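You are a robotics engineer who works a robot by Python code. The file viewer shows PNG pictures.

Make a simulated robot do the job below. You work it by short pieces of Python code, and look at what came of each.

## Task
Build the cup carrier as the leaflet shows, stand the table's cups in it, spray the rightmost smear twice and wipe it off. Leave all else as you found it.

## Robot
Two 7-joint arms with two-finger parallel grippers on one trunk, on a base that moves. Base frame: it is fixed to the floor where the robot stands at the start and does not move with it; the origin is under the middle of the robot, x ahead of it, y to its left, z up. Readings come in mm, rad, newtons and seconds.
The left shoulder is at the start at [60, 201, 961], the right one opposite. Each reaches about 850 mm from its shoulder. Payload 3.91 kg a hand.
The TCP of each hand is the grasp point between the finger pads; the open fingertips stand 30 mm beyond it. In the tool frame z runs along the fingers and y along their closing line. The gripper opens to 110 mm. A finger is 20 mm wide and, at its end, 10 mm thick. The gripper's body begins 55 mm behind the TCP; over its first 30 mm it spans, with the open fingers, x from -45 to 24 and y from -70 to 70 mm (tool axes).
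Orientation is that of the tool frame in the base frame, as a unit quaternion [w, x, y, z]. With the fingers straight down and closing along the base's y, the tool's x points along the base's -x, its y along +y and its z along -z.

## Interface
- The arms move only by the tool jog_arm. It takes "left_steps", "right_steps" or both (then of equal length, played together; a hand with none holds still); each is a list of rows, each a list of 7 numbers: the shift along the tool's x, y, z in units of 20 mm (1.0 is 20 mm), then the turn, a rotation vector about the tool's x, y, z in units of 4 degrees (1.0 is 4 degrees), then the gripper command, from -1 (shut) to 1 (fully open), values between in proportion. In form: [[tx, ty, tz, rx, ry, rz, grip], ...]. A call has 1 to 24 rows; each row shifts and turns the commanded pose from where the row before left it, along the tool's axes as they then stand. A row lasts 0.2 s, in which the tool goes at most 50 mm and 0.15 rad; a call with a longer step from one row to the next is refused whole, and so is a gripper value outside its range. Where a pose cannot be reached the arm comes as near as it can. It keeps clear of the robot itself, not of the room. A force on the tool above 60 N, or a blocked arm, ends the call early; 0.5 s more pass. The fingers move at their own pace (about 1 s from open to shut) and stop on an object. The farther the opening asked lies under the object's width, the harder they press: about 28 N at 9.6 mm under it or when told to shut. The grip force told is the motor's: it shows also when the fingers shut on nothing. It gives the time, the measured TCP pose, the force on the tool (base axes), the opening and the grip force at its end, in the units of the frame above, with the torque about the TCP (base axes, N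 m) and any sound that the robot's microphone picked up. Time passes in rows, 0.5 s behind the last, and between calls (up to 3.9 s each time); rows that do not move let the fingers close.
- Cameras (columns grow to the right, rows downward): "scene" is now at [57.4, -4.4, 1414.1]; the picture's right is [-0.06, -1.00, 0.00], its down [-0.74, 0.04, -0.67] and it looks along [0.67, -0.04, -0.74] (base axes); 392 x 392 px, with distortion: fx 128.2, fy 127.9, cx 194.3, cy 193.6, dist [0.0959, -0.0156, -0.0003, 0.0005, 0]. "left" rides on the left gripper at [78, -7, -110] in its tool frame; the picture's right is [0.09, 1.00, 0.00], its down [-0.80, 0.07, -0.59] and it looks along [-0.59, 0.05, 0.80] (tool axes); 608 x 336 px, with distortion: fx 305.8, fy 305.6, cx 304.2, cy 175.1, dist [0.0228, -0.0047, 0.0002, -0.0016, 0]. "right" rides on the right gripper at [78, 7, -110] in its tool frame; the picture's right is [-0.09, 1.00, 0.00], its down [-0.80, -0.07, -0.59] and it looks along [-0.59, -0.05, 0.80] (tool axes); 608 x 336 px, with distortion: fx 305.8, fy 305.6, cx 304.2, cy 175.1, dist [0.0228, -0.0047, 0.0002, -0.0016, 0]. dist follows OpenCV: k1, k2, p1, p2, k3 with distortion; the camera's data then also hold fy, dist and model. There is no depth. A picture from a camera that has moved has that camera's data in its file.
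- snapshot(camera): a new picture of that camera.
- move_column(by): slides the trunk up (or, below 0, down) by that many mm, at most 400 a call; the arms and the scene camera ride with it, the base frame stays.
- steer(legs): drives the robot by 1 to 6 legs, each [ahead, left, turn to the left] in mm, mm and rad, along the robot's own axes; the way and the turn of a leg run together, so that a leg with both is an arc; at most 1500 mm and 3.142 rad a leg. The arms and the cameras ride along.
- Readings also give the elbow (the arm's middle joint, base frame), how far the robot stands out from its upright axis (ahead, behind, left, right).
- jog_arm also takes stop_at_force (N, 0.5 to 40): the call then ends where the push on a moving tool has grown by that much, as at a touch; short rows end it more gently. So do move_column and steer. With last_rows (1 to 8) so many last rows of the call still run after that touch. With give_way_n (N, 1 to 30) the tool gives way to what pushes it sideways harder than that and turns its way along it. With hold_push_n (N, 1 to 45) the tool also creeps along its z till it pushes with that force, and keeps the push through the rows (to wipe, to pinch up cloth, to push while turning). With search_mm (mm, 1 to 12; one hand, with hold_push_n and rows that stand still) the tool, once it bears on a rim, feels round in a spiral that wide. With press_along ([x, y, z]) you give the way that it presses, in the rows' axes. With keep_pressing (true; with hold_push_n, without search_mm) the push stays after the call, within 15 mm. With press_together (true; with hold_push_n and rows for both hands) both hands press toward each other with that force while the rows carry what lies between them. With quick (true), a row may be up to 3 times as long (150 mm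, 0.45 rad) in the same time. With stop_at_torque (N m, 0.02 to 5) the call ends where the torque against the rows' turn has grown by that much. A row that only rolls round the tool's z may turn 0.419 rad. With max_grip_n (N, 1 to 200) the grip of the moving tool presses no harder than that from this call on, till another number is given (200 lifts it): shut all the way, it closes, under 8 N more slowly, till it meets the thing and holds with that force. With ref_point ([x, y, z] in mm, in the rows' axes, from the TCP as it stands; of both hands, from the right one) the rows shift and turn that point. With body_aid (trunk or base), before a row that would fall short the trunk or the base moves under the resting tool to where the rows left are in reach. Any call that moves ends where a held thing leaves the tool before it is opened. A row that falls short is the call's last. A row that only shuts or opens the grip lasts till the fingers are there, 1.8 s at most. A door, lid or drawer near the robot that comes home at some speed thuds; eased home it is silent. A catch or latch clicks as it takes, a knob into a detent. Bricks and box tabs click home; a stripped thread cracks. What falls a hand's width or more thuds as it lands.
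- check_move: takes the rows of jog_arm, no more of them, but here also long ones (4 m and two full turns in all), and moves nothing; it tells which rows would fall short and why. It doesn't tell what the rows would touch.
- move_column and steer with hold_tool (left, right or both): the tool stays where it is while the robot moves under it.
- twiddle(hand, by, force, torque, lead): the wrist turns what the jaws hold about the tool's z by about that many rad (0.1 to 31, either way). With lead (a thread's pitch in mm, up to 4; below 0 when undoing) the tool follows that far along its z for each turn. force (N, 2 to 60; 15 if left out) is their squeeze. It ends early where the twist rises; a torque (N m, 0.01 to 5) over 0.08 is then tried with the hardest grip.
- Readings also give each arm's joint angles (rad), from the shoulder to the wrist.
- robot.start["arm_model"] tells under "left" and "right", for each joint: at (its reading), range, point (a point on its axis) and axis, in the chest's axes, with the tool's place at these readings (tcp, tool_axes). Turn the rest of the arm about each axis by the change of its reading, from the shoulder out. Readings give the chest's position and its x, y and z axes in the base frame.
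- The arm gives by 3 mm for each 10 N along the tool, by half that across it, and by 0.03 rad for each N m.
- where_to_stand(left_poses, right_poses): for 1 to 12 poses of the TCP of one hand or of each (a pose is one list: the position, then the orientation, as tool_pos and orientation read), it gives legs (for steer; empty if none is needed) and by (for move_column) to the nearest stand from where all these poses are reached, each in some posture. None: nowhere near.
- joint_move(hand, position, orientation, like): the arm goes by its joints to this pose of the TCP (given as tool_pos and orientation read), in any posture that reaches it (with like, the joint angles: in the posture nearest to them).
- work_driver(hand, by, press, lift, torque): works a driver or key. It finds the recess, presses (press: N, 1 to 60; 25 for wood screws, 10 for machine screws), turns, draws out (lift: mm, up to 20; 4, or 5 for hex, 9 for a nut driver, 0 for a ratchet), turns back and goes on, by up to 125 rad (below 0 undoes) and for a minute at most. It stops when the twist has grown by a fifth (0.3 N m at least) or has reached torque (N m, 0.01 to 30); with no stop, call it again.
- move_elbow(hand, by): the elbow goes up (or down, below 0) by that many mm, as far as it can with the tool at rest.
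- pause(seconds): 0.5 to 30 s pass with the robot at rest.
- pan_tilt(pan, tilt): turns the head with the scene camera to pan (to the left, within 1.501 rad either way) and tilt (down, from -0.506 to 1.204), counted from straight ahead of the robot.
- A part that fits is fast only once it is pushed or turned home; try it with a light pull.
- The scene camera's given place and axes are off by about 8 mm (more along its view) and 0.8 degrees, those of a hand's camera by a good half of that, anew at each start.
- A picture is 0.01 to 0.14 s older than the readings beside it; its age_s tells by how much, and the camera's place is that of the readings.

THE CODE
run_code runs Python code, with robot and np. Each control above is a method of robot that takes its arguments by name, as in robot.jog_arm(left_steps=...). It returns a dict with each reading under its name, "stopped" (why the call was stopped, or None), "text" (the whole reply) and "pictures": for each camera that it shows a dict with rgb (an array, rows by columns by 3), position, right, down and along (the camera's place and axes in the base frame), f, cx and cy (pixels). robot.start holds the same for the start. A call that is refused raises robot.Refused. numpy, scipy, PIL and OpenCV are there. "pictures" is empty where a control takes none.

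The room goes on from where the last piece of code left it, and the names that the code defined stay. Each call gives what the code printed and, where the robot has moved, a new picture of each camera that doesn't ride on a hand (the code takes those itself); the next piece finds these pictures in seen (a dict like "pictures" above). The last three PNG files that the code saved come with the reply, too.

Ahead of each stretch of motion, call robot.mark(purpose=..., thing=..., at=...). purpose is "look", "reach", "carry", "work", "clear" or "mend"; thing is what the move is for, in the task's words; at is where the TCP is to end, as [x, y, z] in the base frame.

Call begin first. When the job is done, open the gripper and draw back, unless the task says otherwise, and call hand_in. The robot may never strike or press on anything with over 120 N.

Request:
begin()

```text
The code runs in /workdir/runs/start0.
time: 0.0
left_tool_pos: [346.0, 460.0, 983.9]
left_orientation: [0.0, 0.0, 1.0, 0.0]
left_wrist_force: [-0.2, 0.5, 0.2]
left_torque: [-0.05, -0.02, 0.02]
left_gripper_width: 110.0
left_grip_force: 0.1
left_joint angles: [0.379, 0.056, -0.15, 1.623, -0.304, 1.295, -0.469]
left_elbow: [76.8, 324.9, 1276.7]
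right_tool_pos: [388.8, -216.8, 1026.7]
right_orientation: [-0.001, 0.001, 1.0, 0.001]
right_wrist_force: [-0.4, 0.2, -0.5]
right_torque: [0.0, 0.02, -0.01]
right_gripper_width: 109.8
right_grip_force: 0.0
right_joint angles: [-0.169, 0.101, 0.072, 1.712, -0.351, 1.424, 0.309]
right_elbow: [93.4, -311.2, 1276.8]
trunk travel left (down, up): [-405.0, 185.0]
robot x, y, heading: [-1.3, -0.0, 0.001]
stands out: [436.0, 287.0, 530.0, 380.0]
chest position: [1.6, -0.0, 961.0]
chest axes: [[1.0, 0.0, -0.0012], [0.0, 1.0, -0.0004], [0.0012, 0.0004, 1.0]]
head pan, tilt: [-0.058, 0.838]
at 0 s; pictures: scene
```

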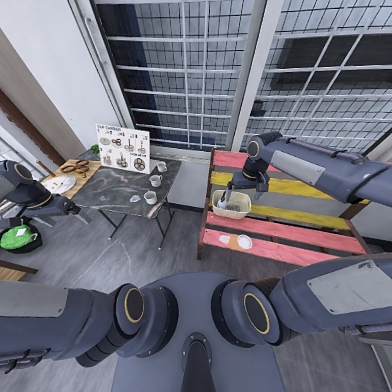

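```python
import cv2, os, json
from PIL import Image
print(robot.start.keys())
print(robot.start['text'])
print(robot.start['arm_model'])
def save(img,name,scale=1,box=None):
    if box is not None:
        img=img[box[1]:box[3],box[0]:box[2]]
    im=Image.fromarray(np.ascontiguousarray(img))
    if scale!=1: im=im.resize((int(im.width*scale),int(im.height*scale)),Image.LANCZOS)
    im.save(name)
s=robot.snapshot(camera='scene')
print(s.keys())
P0=s['pictures']['scene']
print({k:v for k,v in P0.items() if k!='rgb'})
save(P0['rgb'],'a.png',3)
L0=robot.snapshot(camera='left')['pictures']['left']
R0=robot.snapshot(camera='right')['pictures']['right']
save(L0['rgb'],'b.png',2);save(R0['rgb'],'c.png',2)
print({k:v for k,v in L0.items() if k!='rgb'})
print([m for m in dir(robot) if not m.startswith('_')])
```

```text
dict_keys(['stopped', 'text', 'time', 'left_tool_pos', 'left_orientation', 'left_wrist_force', 'left_torque', 'left_gripper_width', 'left_grip_force', 'left_joint angles', 'left_elbow', 'right_tool_pos', 'right_orientation', 'right_wrist_force', 'right_torque', 'right_gripper_width', 'right_grip_force', 'right_joint angles', 'right_elbow', 'trunk travel left (down, up)', 'robot x, y, heading', 'stands out', 'chest position', 'chest axes', 'head pan, tilt', 'pictures', 'arm_model'])
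time: 0.0
left_tool_pos: [346.0, 460.0, 983.9]
left_orientation: [0.0, 0.0, 1.0, 0.0]
left_wrist_force: [-0.2, 0.5, 0.2]
left_torque: [-0.05, -0.02, 0.02]
left_gripper_width: 110.0
left_grip_force: 0.1
left_joint angles: [0.379, 0.056, -0.15, 1.623, -0.304, 1.295, -0.469]
left_elbow: [76.8, 324.9, 1276.7]
right_tool_pos: [388.8, -216.8, 1026.7]
right_orientation: [-0.001, 0.001, 1.0, 0.001]
right_wrist_force: [-0.4, 0.2, -0.5]
right_torque: [0.0, 0.02, -0.01]
right_gripper_width: 109.8
right_grip_force: 0.0
right_joint angles: [-0.169, 0.101, 0.072, 1.712, -0.351, 1.424, 0.309]
right_elbow: [93.4, -311.2, 1276.8]
trunk travel left (down, up): [-405.0, 185.0]
robot x, y, heading: [-1.3, -0.0, 0.001]
stands out: [436.0, 287.0, 530.0, 380.0]
chest position: [1.6, -0.0, 961.0]
chest axes: [[1.0, 0.0, -0.0012], [0.0, 1.0, -0.0004], [0.0012, 0.0004, 1.0]]
head pan, tilt: [-0.058, 0.838]
{'left': {'at': [0.37786, 0.05637, -0.15097, 1.62263, -0.30421, 1.29434, -0.46914], 'range': [[-2.25147, 2.25147], [-1.46608, 2.05949], [-2.56563, 2.56563], [0.03491, 2.6529], [-2.86234, 2.86234], [-2.00713, 2.00713], [-3.00197, 3.00197]], 'point': [[59.1, 145.9, -150.8], [58.9, 201.0, 0.4], [64.1, 237.7, 94.8], [76.2, 323.2, 315.0], [161.9, 366.6, 287.9], [344.0, 458.9, 230.2], [344.1, 459.0, 160.2]], 'axis': [[-0.0011, 0.3425, 0.9395], [-0.3686, 0.8732, -0.3188], [-0.0512, -0.3615, -0.931], [-0.504, 0.8142, -0.2884], [-0.8584, -0.4351, 0.2718], [-0.4521, 0.892, -0.0001], [-0.0012, -0.0005, 1.0]], 'slides': [False, False, False, False, False, False, False], 'tcp': [344.2, 459.0, 25.2], 'tool_axes': [[-1.0, 0.0, -0.0012], [0.0, 1.0, 0.0005], [0.0012, 0.0005, -1.0]]}, 'right': {'at': [-0.1693, 0.10193, 0.07208, 1.71217, -0.35046, 1.42436, 0.3098], 'range': [[-2.25147, 2.25147], [-1.46608, 2.05949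], [-2.56563, 2.56563], [0.03491, 2.6529], [-2.86234, 2.86234], [-2.00713, 2.00713], [-3.00197, 3.00197]], 'point': [[59.1, -146.5, -151.0], [58.9, -201.8, 0.2], [68.9, -234.8, 95.6], [92.4, -311.8, 318.1], [186.5, -281.7, 303.6], [386.4, -217.6, 272.9], [386.5, -217.6, 202.9]], 'axis': [[0.0011, 0.3433, -0.9392], [-0.1688, 0.9258, 0.3382], [0.0991, -0.3254, 0.9404], [-0.239, 0.9096, 0.34], [0.9424, 0.3017, -0.1448], [-0.3049, 0.9524, 0.0002], [0.0011, 0.0006, -1.0]], 'slides': [False, False, False, False, False, False, False], 'tcp': [386.6, -217.5, 67.9], 'tool_axes': [[-1.0, -0.0001, -0.0011], [-0.0001, 1.0, 0.0006], [0.0011, 0.0006, -1.0]]}}
dict_keys(['stopped', 'text', 'taken', 'pictures'])
{'position': array([  57.4,   -4.4, 1414.1]), 'right': array([-5.810e-02, -9.983e-01,  5.000e-04]), 'down': array([-0.7422,  0.0429, -0.6688]), 'along': array([ 0.6677, -0.0392, -0.7434]), 'f': 128.2, 'cx': 194.3, 'cy': 193.6, 'fy': 127.9, 'dist': array([ 0.0959, -0.0156, -0.0003,  0.0005,  0.    ]), 'model': 'radial', 'age_s': 0.027}
{'position': array([ 269.2,  451.5, 1096.5]), 'right': array([-0.0878,  0.9961, -0.0025]), 'down': array([0.8018, 0.0723, 0.5932]), 'along': array([ 0.5911,  0.0501, -0.805 ]), 'f': 305.8, 'cx': 304.2, 'cy': 175.1, 'fy': 305.6, 'dist': array([ 0.0228, -0.0047,  0.0002, -0.0016,  0.    ]), 'model': 'radial', 'age_s': 0.041}
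['Refused', 'start']
at 0 s; pictures: a.png, b.png, c.png
```

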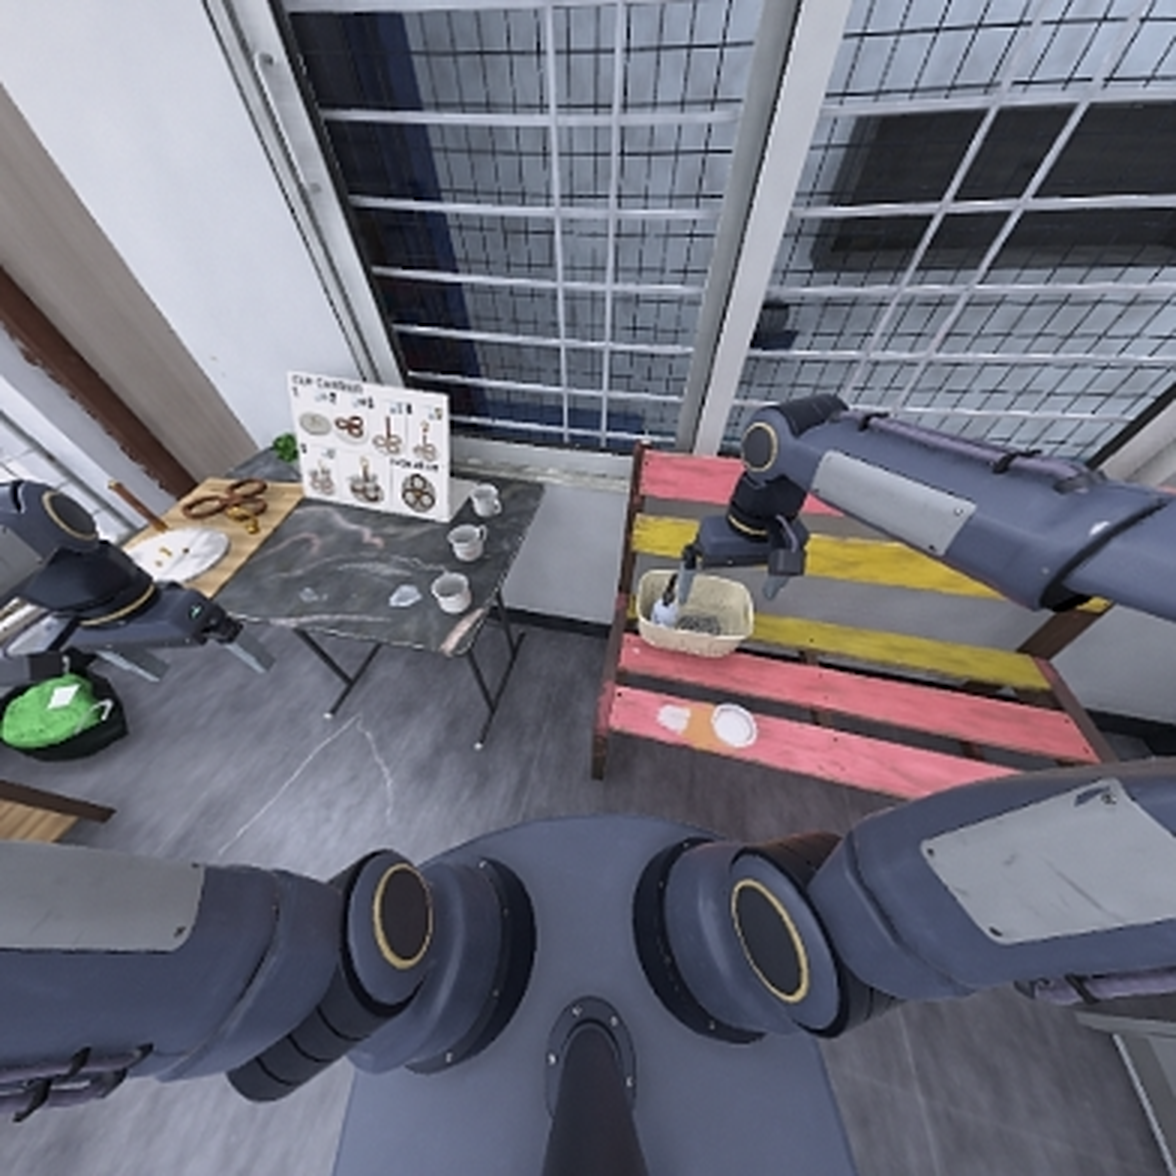

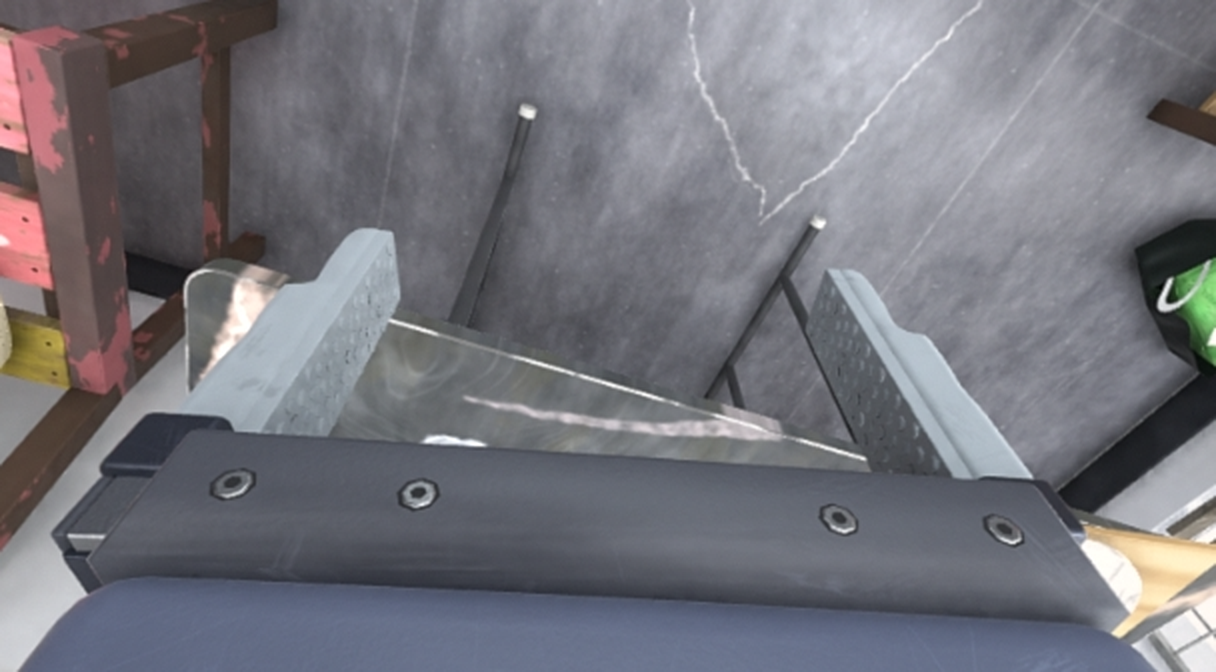

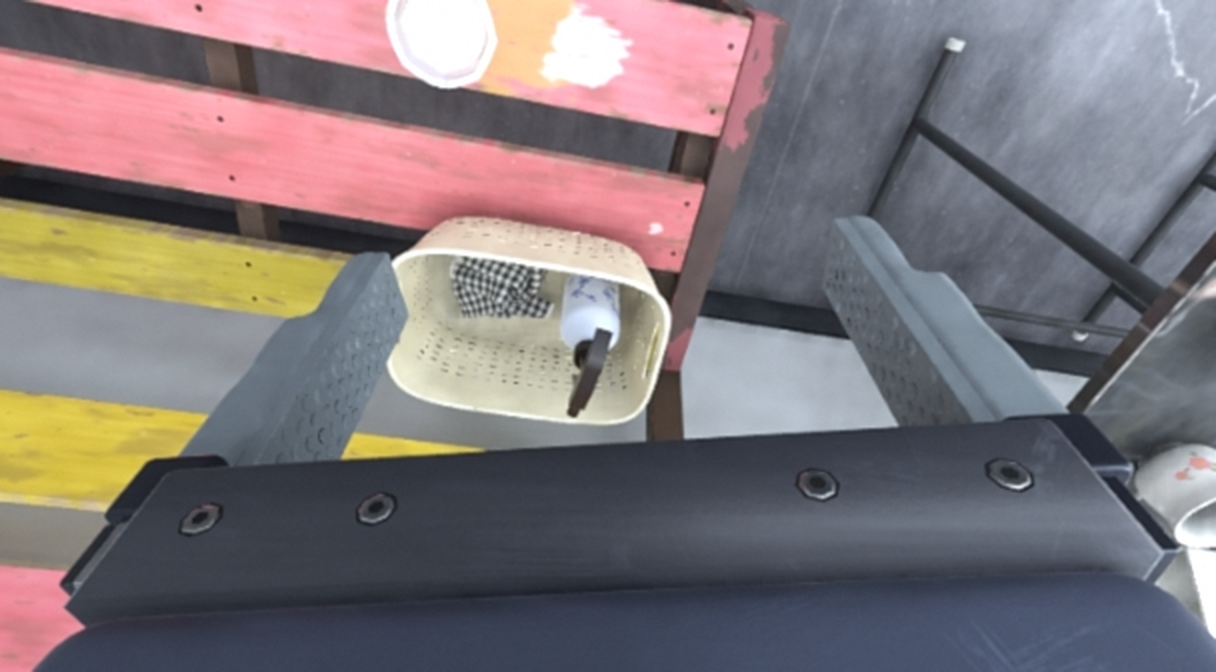

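```python
save(P0['rgb'],'a.png',7,(25,110,190,230))
save(P0['rgb'],'b.png',14,(90,118,160,180))
save(R0['rgb'][::-1,::-1],'c.png',5,(608-360,336-230,608-180,336-0))
```

```text
at 0 s; pictures: a.png, b.png, c.png
```

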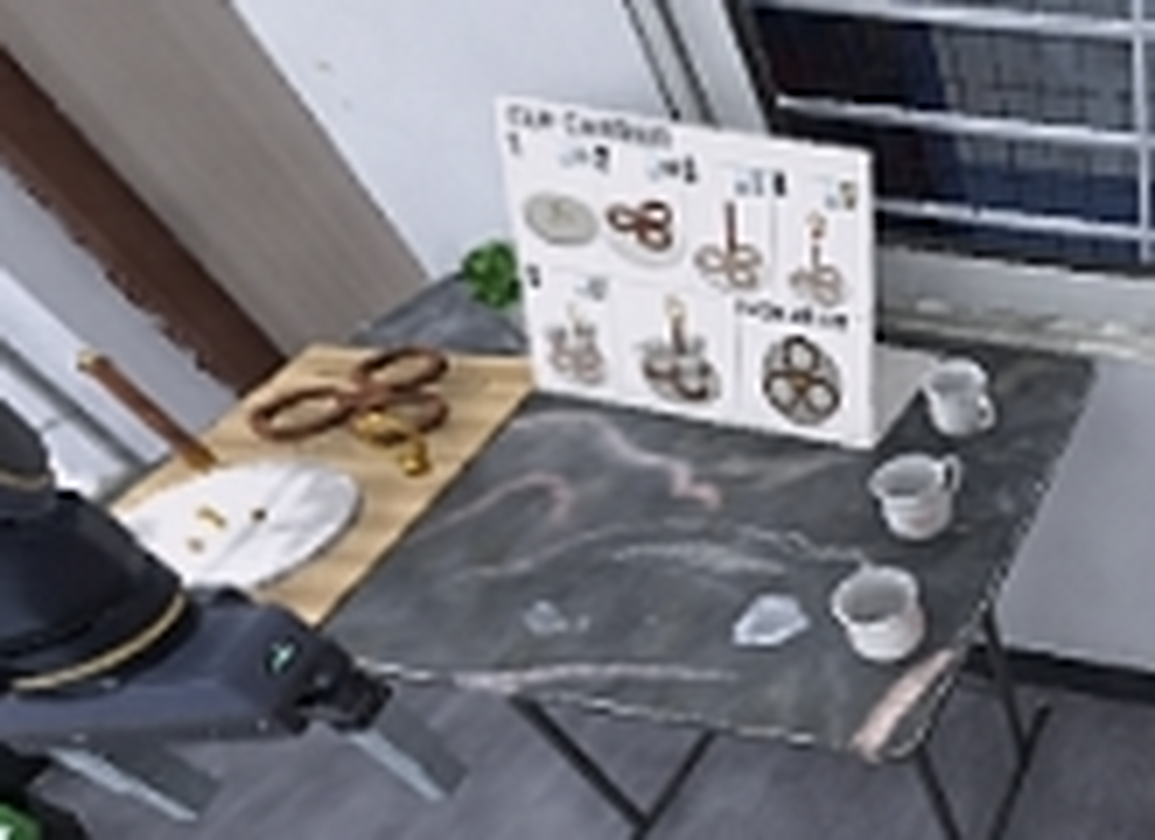

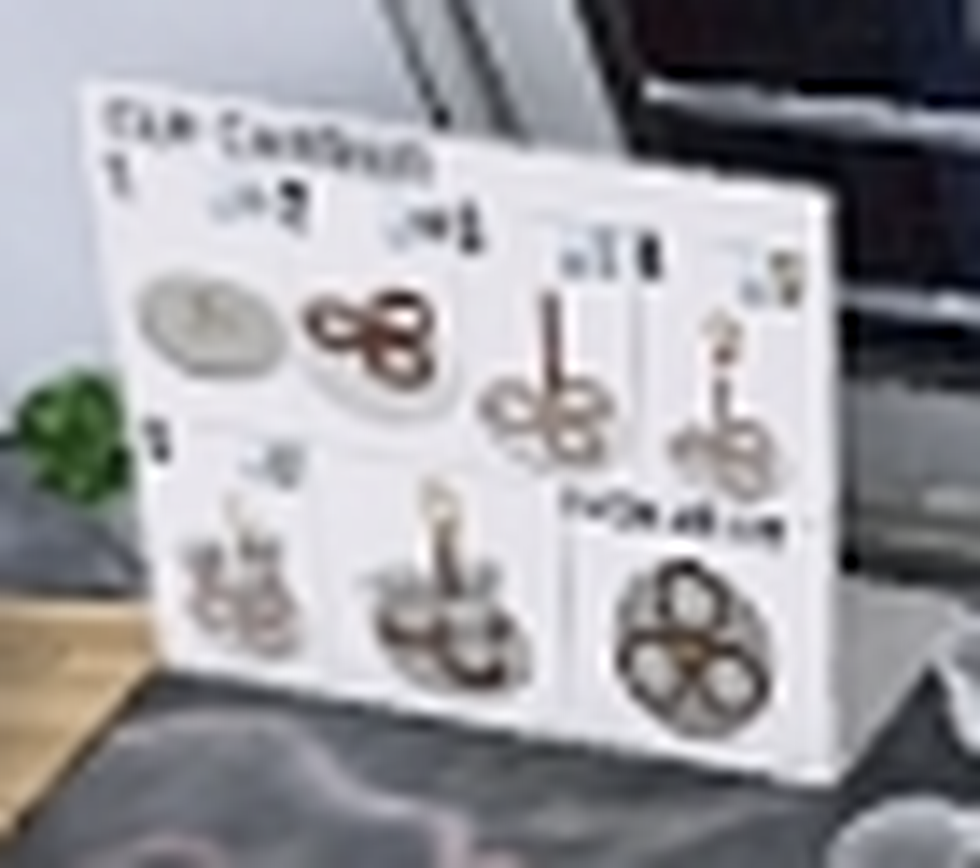

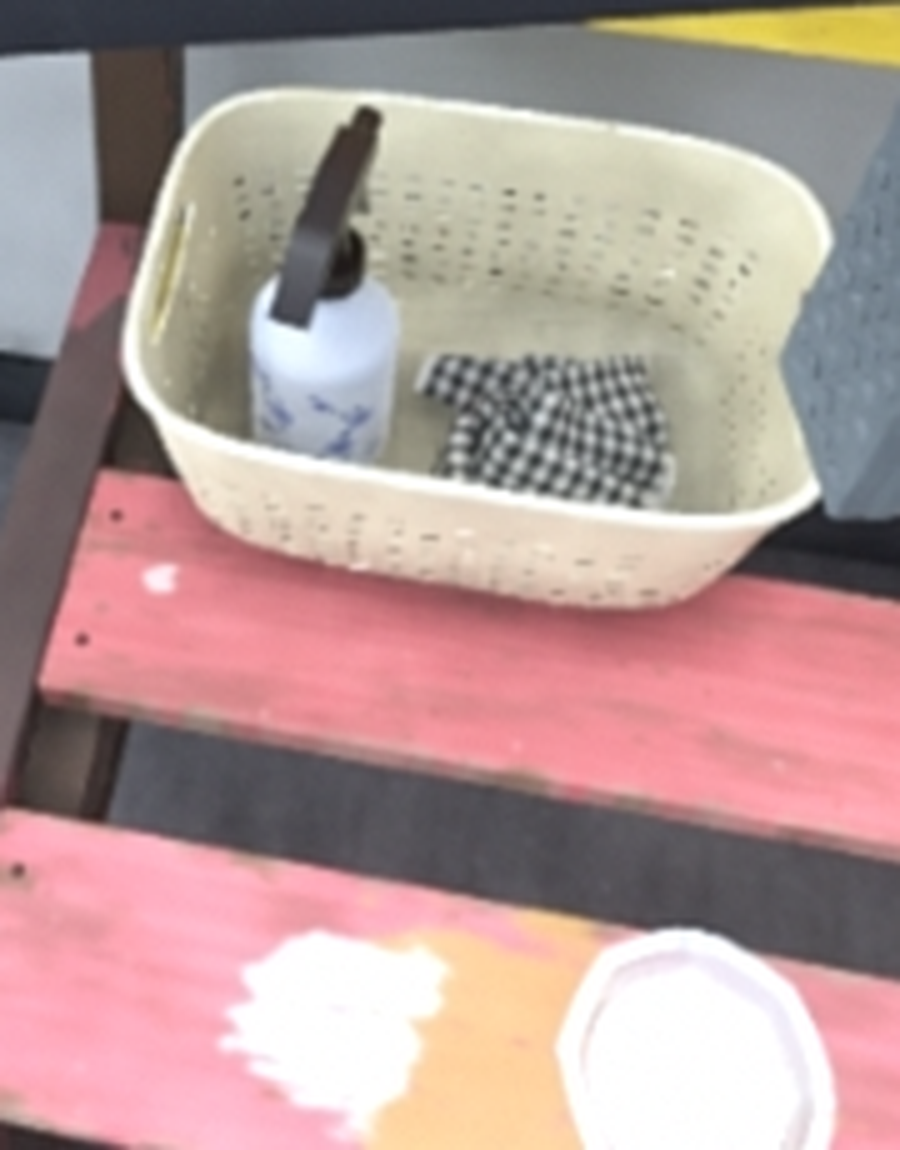

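```python
from scipy.spatial.transform import Rotation as Rot
np.set_printoptions(precision=3,suppress=True,linewidth=160)
def Kof(P): return np.array([[P['f'],0,P['cx']],[0,P.get('fy',P['f']),P['cy']],[0,0,1.]])
def Rof(P):
    M=np.array([P['right'],P['down'],P['along']],float).T
    u,_,vt=np.linalg.svd(M); return u@vt
def ray(P,uv):
    p=cv2.undistortPointsIter(np.array([[uv]],float),Kof(P),np.array(P['dist'],float),None,None,(cv2.TERM_CRITERIA_COUNT|cv2.TERM_CRITERIA_EPS,100,1e-9))[0,0]
    d=Rof(P)@np.array([p[0],p[1],1.]); return np.array(P['position'],float),d/np.linalg.norm(d)
def onz(P,uv,z):
    o,d=ray(P,uv); return o+d*(z-o[2])/d[2]
def proj(P,X):
    X=np.atleast_2d(np.array(X,float)); Xc=(X-np.array(P['position']))@Rof(P)
    uv,_=cv2.projectPoints(Xc,np.zeros(3),np.zeros(3),Kof(P),np.array(P['dist'],float)); return uv[:,0]
def tri(*obs):
    A=np.zeros((3,3));b=np.zeros(3);rs=[]
    for P,uv in obs:
        o,d=ray(P,uv);M=np.eye(3)-np.outer(d,d);A+=M;b+=M@o;rs.append((o,M))
    X=np.linalg.solve(A,b); return X,[round(float(np.linalg.norm(M@(X-o))),1) for o,M in rs]
def px(u,v,s,box=(0,0)): return (box[0]+(u+0.5)/s-0.5, box[1]+(v+0.5)/s-0.5)
print('foot1',tri((P0,px(478,746,3)),(L0,px(527,112,2)),(R0,px(955,45,2))))
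print('foot2',tri((P0,px(329,716,3)),(L0,px(818,222,2))))
print('corner',tri((P0,px(900,757,7,(25,110))),(L0,px(193,272,2))))
print('vein end',tri((P0,px(737,676,7,(25,110))),(L0,px(465,399,2))))
print('smear',tri((P0,px(760,645,7,(25,110))),(L0,px(445,436,2))))
print('lid',tri((P0,px(734,724,3)),(R0,px(441,32,2))))
print('paint',tri((P0,px(674,718,3)),(R0,px(586,48,2))))
print('dot',tri((P0,px(636,651,3)),(R0,px(656,229,2))))
```

```text
foot1 (array([562.659, 335.418,  29.269]), [4.6, 6.5, 5.7])
foot2 (array([744.048, 908.246, -36.51 ]), [3.1, 3.1])
corner (array([475.332, 211.69 , 758.813]), [3.7, 3.7])
vein end (array([573.114, 370.58 , 751.589]), [2.5, 2.5])
smear (array([602.016, 355.806, 760.497]), [3.7, 3.7])
lid (array([ 395.984, -366.656,  529.998]), [0.1, 0.1])
paint (array([ 423.723, -240.746,  507.321]), [0.5, 0.5])
dot (array([ 621.305, -182.521,  488.886]), [0.4, 0.4])
at 0 s; pictures: none, as the robot has not moved
```

```python
def ortho(P,z,x0,x1,y0,y1,res=1.0,grid=100,name=None,T=None):
    # picture: up=+x, left=+y ; T maps local (x,y) to base
    xs=np.arange(x1,x0,-res);ys=np.arange(y1,y0,-res)
    X,Y=np.meshgrid(xs,ys,indexing='ij')
    pts=np.stack([X.ravel(),Y.ravel(),np.full(X.size,z,float)],1)
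    if T is not None: pts=T(pts)
    Xc=(pts-np.array(P['position']))@Rof(P)
    a=Xc[:,0]/Xc[:,2];b=Xc[:,1]/Xc[:,2];r2=a*a+b*b;k1,k2,p1,p2,k3=P['dist']
    f=1+k1*r2+k2*r2*r2
    u=P['f']*(a*f+2*p1*a*b+p2*(r2+2*a*a))+P['cx'];v=P['fy']*(b*f+p1*(r2+2*b*b)+2*p2*a*b)+P['cy']
    bad=(Xc[:,2]<=0)|(r2>4.5);u[bad]=-10
    im=cv2.remap(np.ascontiguousarray(P['rgb']),u.reshape(X.shape).astype('f4'),v.reshape(X.shape).astype('f4'),cv2.INTER_CUBIC)
    if grid:
        ov=im.copy()
        for x in np.arange(np.ceil(x0/grid)*grid,x1,grid):
            r=int(round((x1-x)/res));cv2.line(ov,(0,r),(im.shape[1],r),(0,255,255),1)
        for y in np.arange(np.ceil(y0/grid)*grid,y1,grid):
            c=int(round((y1-y)/res));cv2.line(ov,(c,0),(c,im.shape[0]),(0,255,255),1)
        im=cv2.addWeighted(ov,0.3,im,0.7,0)
        for x in np.arange(np.ceil(x0/grid)*grid,x1,grid):
            r=int(round((x1-x)/res));cv2.putText(im,str(int(x)),(2,r-2),0,0.45,(255,255,0),1)
        for y in np.arange(np.ceil(y0/grid)*grid,y1,grid):
            c=int(round((y1-y)/res));cv2.putText(im,str(int(y)),(c+2,12),0,0.45,(255,255,0),1)
    if name: save(im,name)
    return im
ortho(P0,750,0,1500,-500,1400,1.6,name='a.png');
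ortho(P0,0,-400,1700,-800,2000,2.5,grid=200,name='b.png');
```

```text
at 0 s; pictures: a.png, b.png
```

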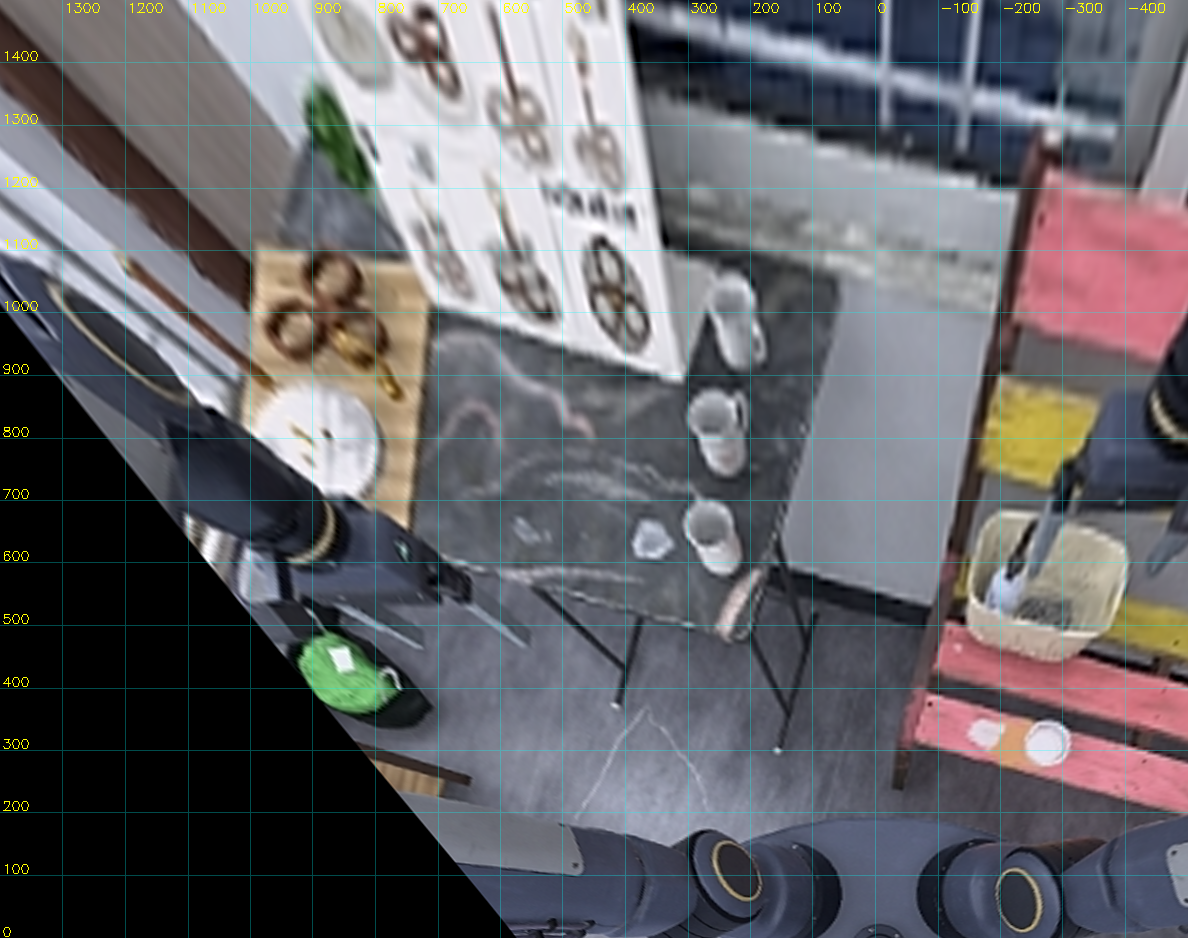

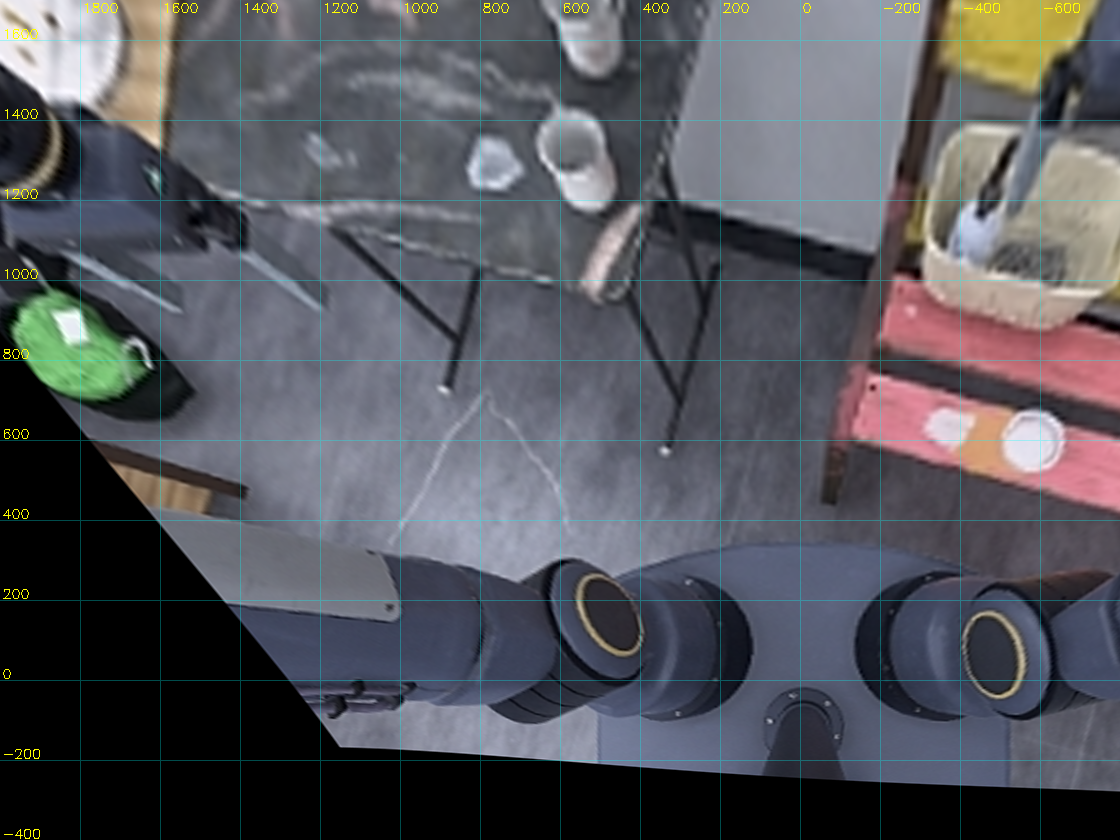

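```python
robot.mark(purpose='look',thing='table and the way to it',at=[346,460,984])
r=robot.pan_tilt(pan=0.85,tilt=0.8)
print(r['text'])
P1=robot.snapshot(camera='scene')['pictures']['scene']
save(P1['rgb'],'a.png',3)
ortho(P1,0,-1000,1700,-500,2400,2.5,grid=200,name='b.png');
```

```text
time: 1.6
left_tool_pos: [346.2, 460.5, 984.1]
left_orientation: [0.0, 0.0, 1.0, 0.0]
left_wrist_force: [0.4, 0.4, 0.0]
left_torque: [0.02, 0.0, -0.05]
left_gripper_width: 110.0
left_grip_force: 0.0
left_joint angles: [0.379, 0.058, -0.152, 1.62, -0.304, 1.297, -0.469]
left_elbow: [76.8, 324.9, 1276.7]
right_tool_pos: [389.1, -217.0, 1026.6]
right_orientation: [-0.001, 0.001, 1.0, 0.001]
right_wrist_force: [0.4, -0.5, -0.4]
right_torque: [-0.02, 0.03, 0.0]
right_gripper_width: 109.8
right_grip_force: 0.0
right_joint angles: [-0.169, 0.103, 0.072, 1.71, -0.351, 1.426, 0.309]
right_elbow: [93.4, -311.2, 1276.8]
trunk travel left (down, up): [-405.0, 185.0]
robot x, y, heading: [-1.3, -0.0, 0.001]
stands out: [437.0, 287.0, 530.0, 380.0]
chest position: [1.6, -0.0, 961.0]
chest axes: [[1.0, 0.0, -0.0012], [0.0, 1.0, -0.0004], [0.0012, 0.0004, 1.0]]
head pan, tilt: [0.85, 0.801]
at 2 s; pictures: scene, a.png, b.png
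```

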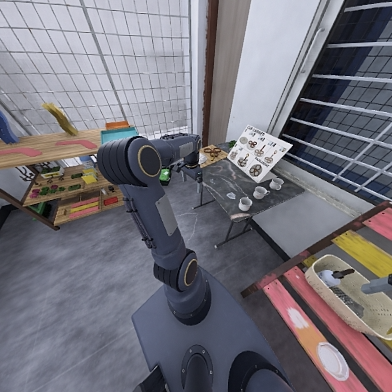

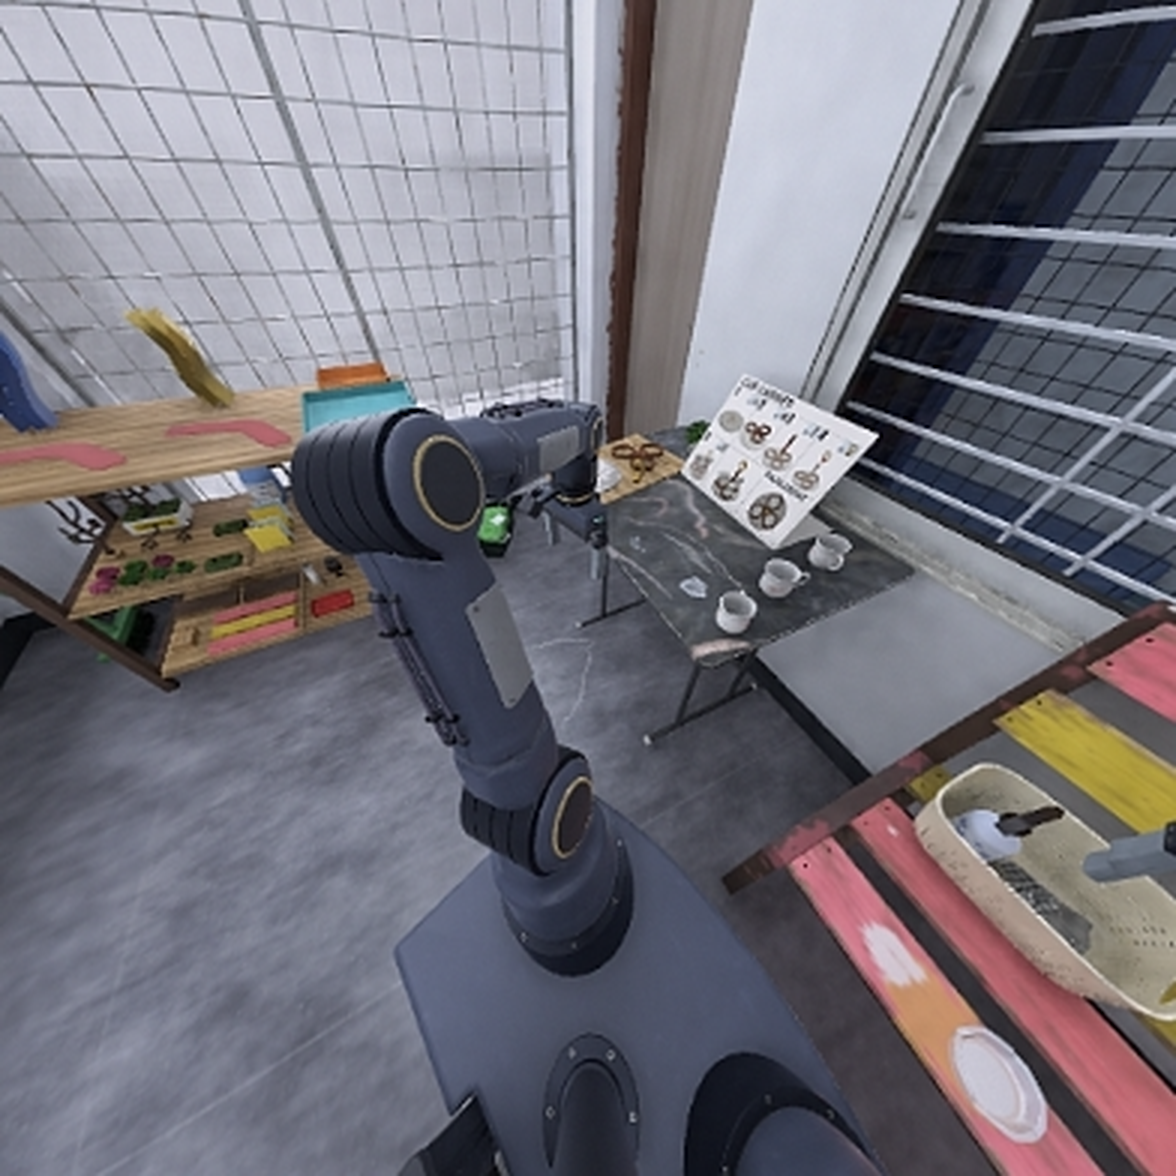

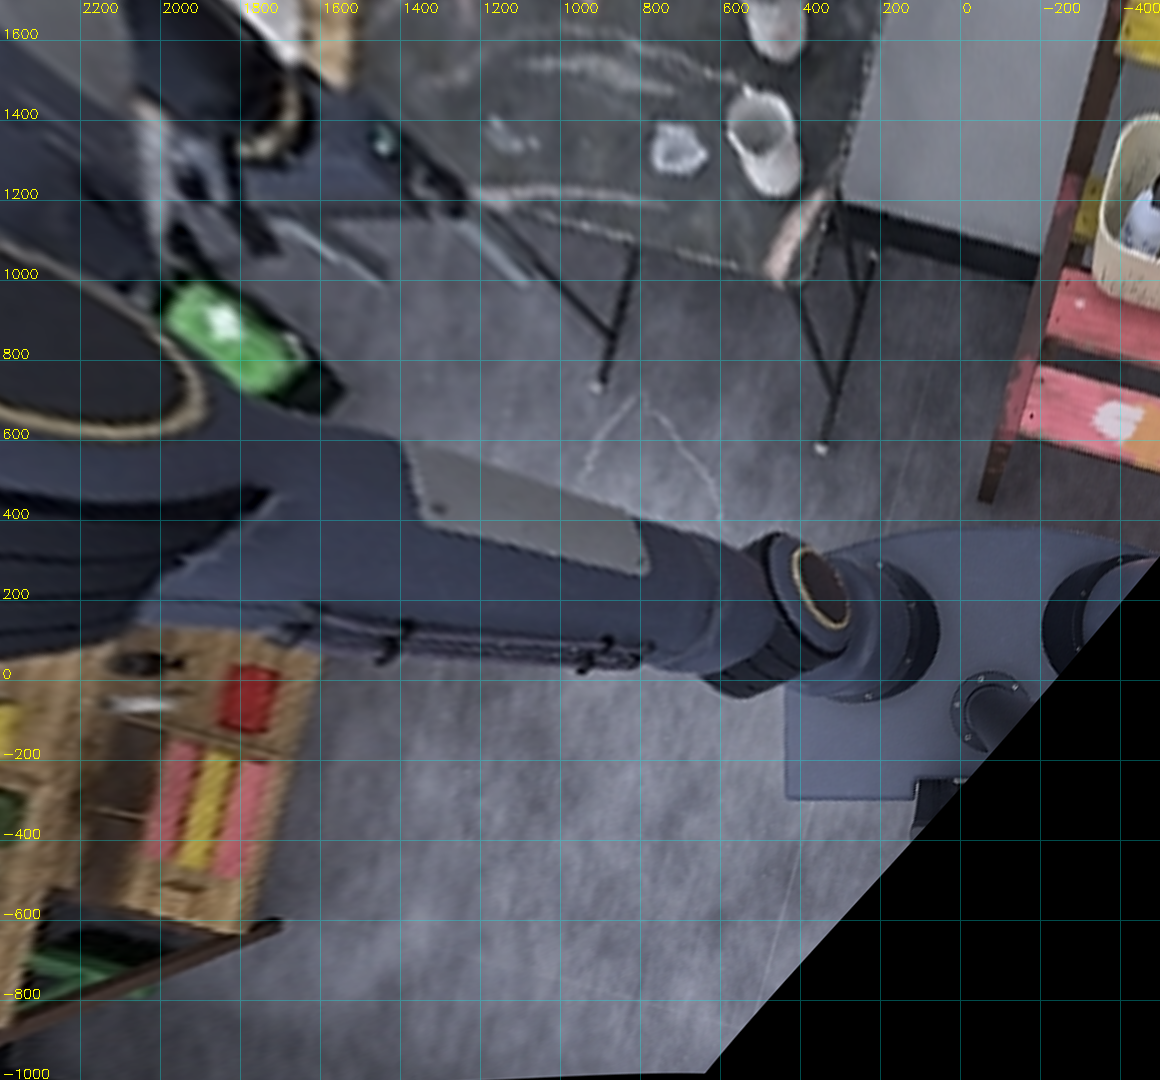

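```python
TH=-0.25
Rw=Rot.from_euler('z',TH).as_matrix()
def B(p): return np.array(p,float)@Rw.T     # table -> base
def T(p): return np.array(p,float)@Rw       # base -> table
S=dict(r)
def upd(r):
    for k,v in r.items():
        if k!='pictures': S[k]=v
    return r
def leg_to(xt,yt,h):
    x,y,h0=S['robot x, y, heading']; g=B([xt,yt,0])[:2]-np.array([x,y])
    c,s=np.cos(h0),np.sin(h0); d=np.array([c*g[0]+s*g[1],-s*g[0]+c*g[1]]); t=h-h0
    V=np.eye(2) if abs(t)<1e-4 else np.array([[np.sin(t),-(1-np.cos(t))],[1-np.cos(t),np.sin(t)]])/t
    a=np.linalg.solve(V,d); return [float(a[0]),float(a[1]),float(t)]
leg=leg_to(130,840,TH);print(leg)
robot.mark(purpose='reach',thing='cup carrier parts on the table',at=B([476,1300,984]).tolist())
r=upd(robot.steer(legs=[leg]));print(r['stopped'])
r=upd(robot.pan_tilt(pan=0.0,tilt=0.85))
print(r['text'])
P2=robot.snapshot(camera='scene')['pictures']['scene']
save(P2['rgb'],'a.png',3)
L2=robot.snapshot(camera='left')['pictures']['left']
R2=robot.snapshot(camera='right')['pictures']['right']
save(L2['rgb'][::-1,::-1],'b.png',2);save(R2['rgb'][::-1,::-1],'c.png',2)
```

```text
[236.03010166004324, 819.4321491468866, -0.251]
None
time: 7.8
left_tool_pos: [796.0, 1155.6, 983.4]
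left_orientation: [-0.001, 0.13, 0.992, 0.0]
left_wrist_force: [-0.4, 0.6, -0.3]
left_torque: [-0.04, -0.02, -0.01]
left_gripper_width: 110.0
left_grip_force: 0.2
left_joint angles: [0.379, 0.058, -0.152, 1.621, -0.304, 1.295, -0.469]
left_elbow: [500.2, 1092.6, 1276.0]
right_tool_pos: [664.4, 489.3, 1027.5]
right_orientation: [0.0, 0.128, 0.992, 0.0]
right_wrist_force: [0.0, -0.2, -0.2]
right_torque: [0.03, 0.0, 0.02]
right_gripper_width: 109.8
right_grip_force: 0.1
right_joint angles: [-0.169, 0.103, 0.072, 1.71, -0.351, 1.426, 0.309]
right_elbow: [356.1, 473.0, 1280.1]
trunk travel left (down, up): [-405.0, 185.0]
robot x, y, heading: [340.6, 795.5, -0.257]
stands out: [437.0, 287.0, 530.0, 380.0]
chest position: [344.5, 799.7, 959.5]
chest axes: [[0.967, -0.2549, -0.0012], [0.2549, 0.967, -0.0004], [0.0012, 0.0001, 1.0]]
head pan, tilt: [0.0, 0.848]
at 8 s; pictures: scene, a.png, b.png, c.png
```

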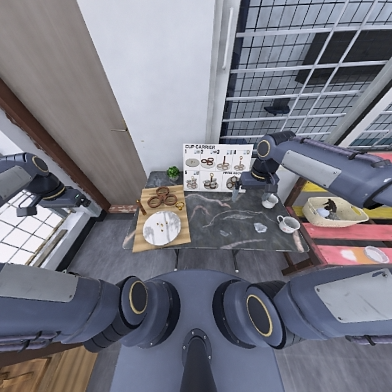

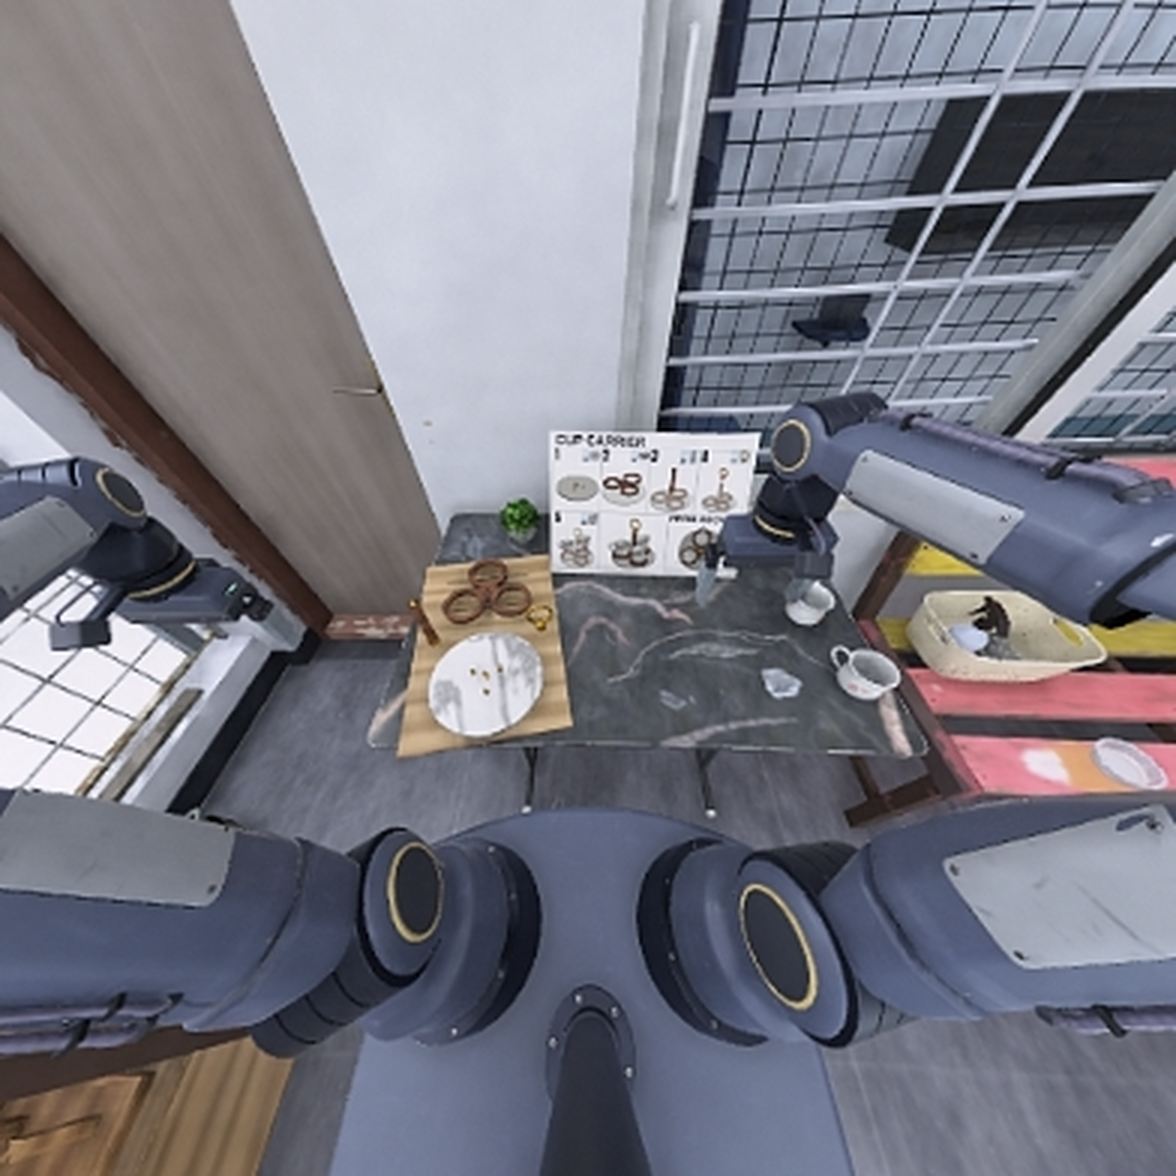

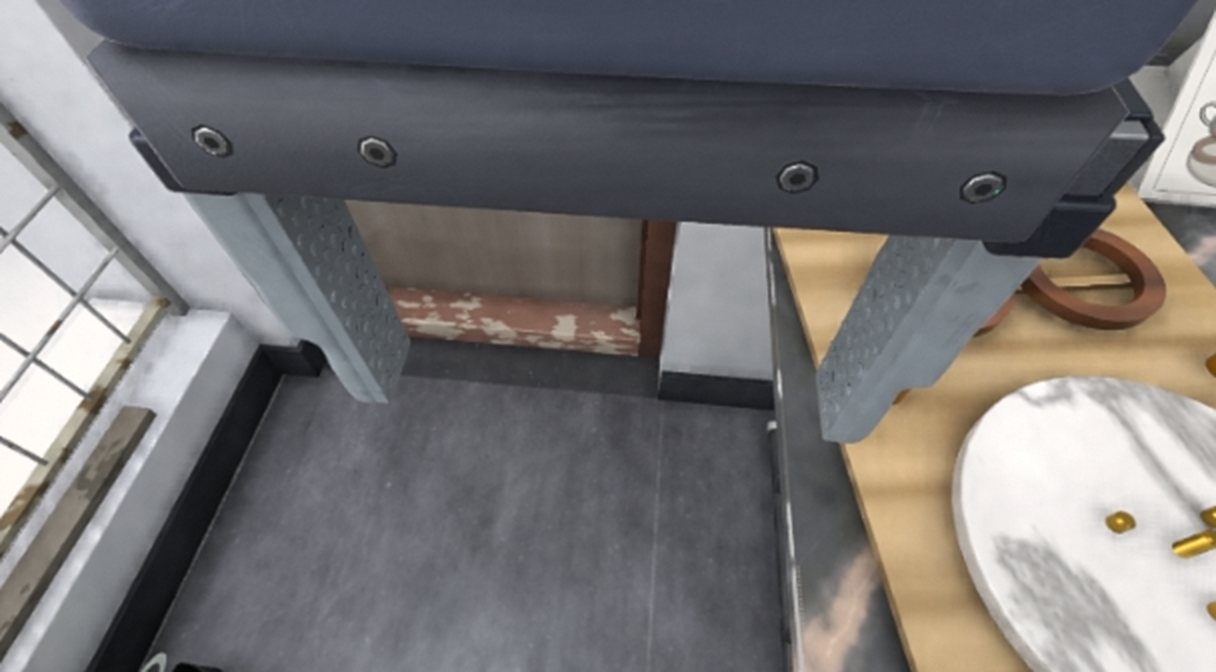

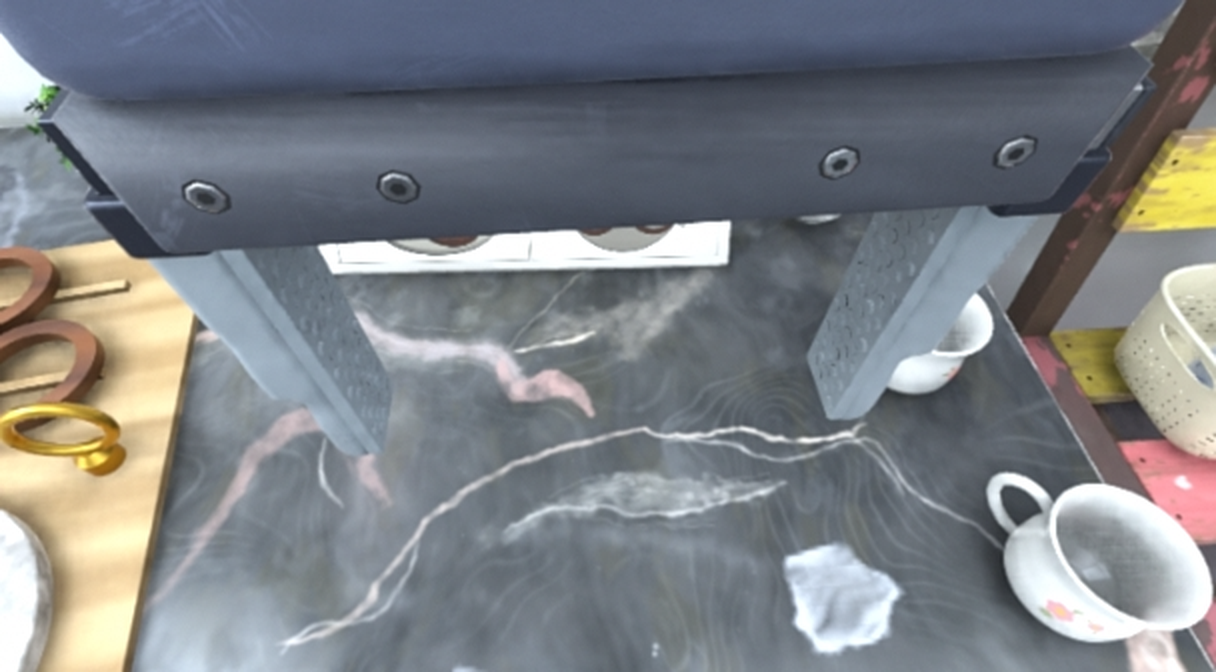

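```python
save(P2['rgb'],'a.png',14,(178,138,258,198))
save(P2['rgb'],'b.png',12,(118,175,200,258))
ortho(P2,755,350,1050,250,1300,0.9,name='c.png',T=B);
```

```text
at 8 s; pictures: a.png, b.png, c.png
```

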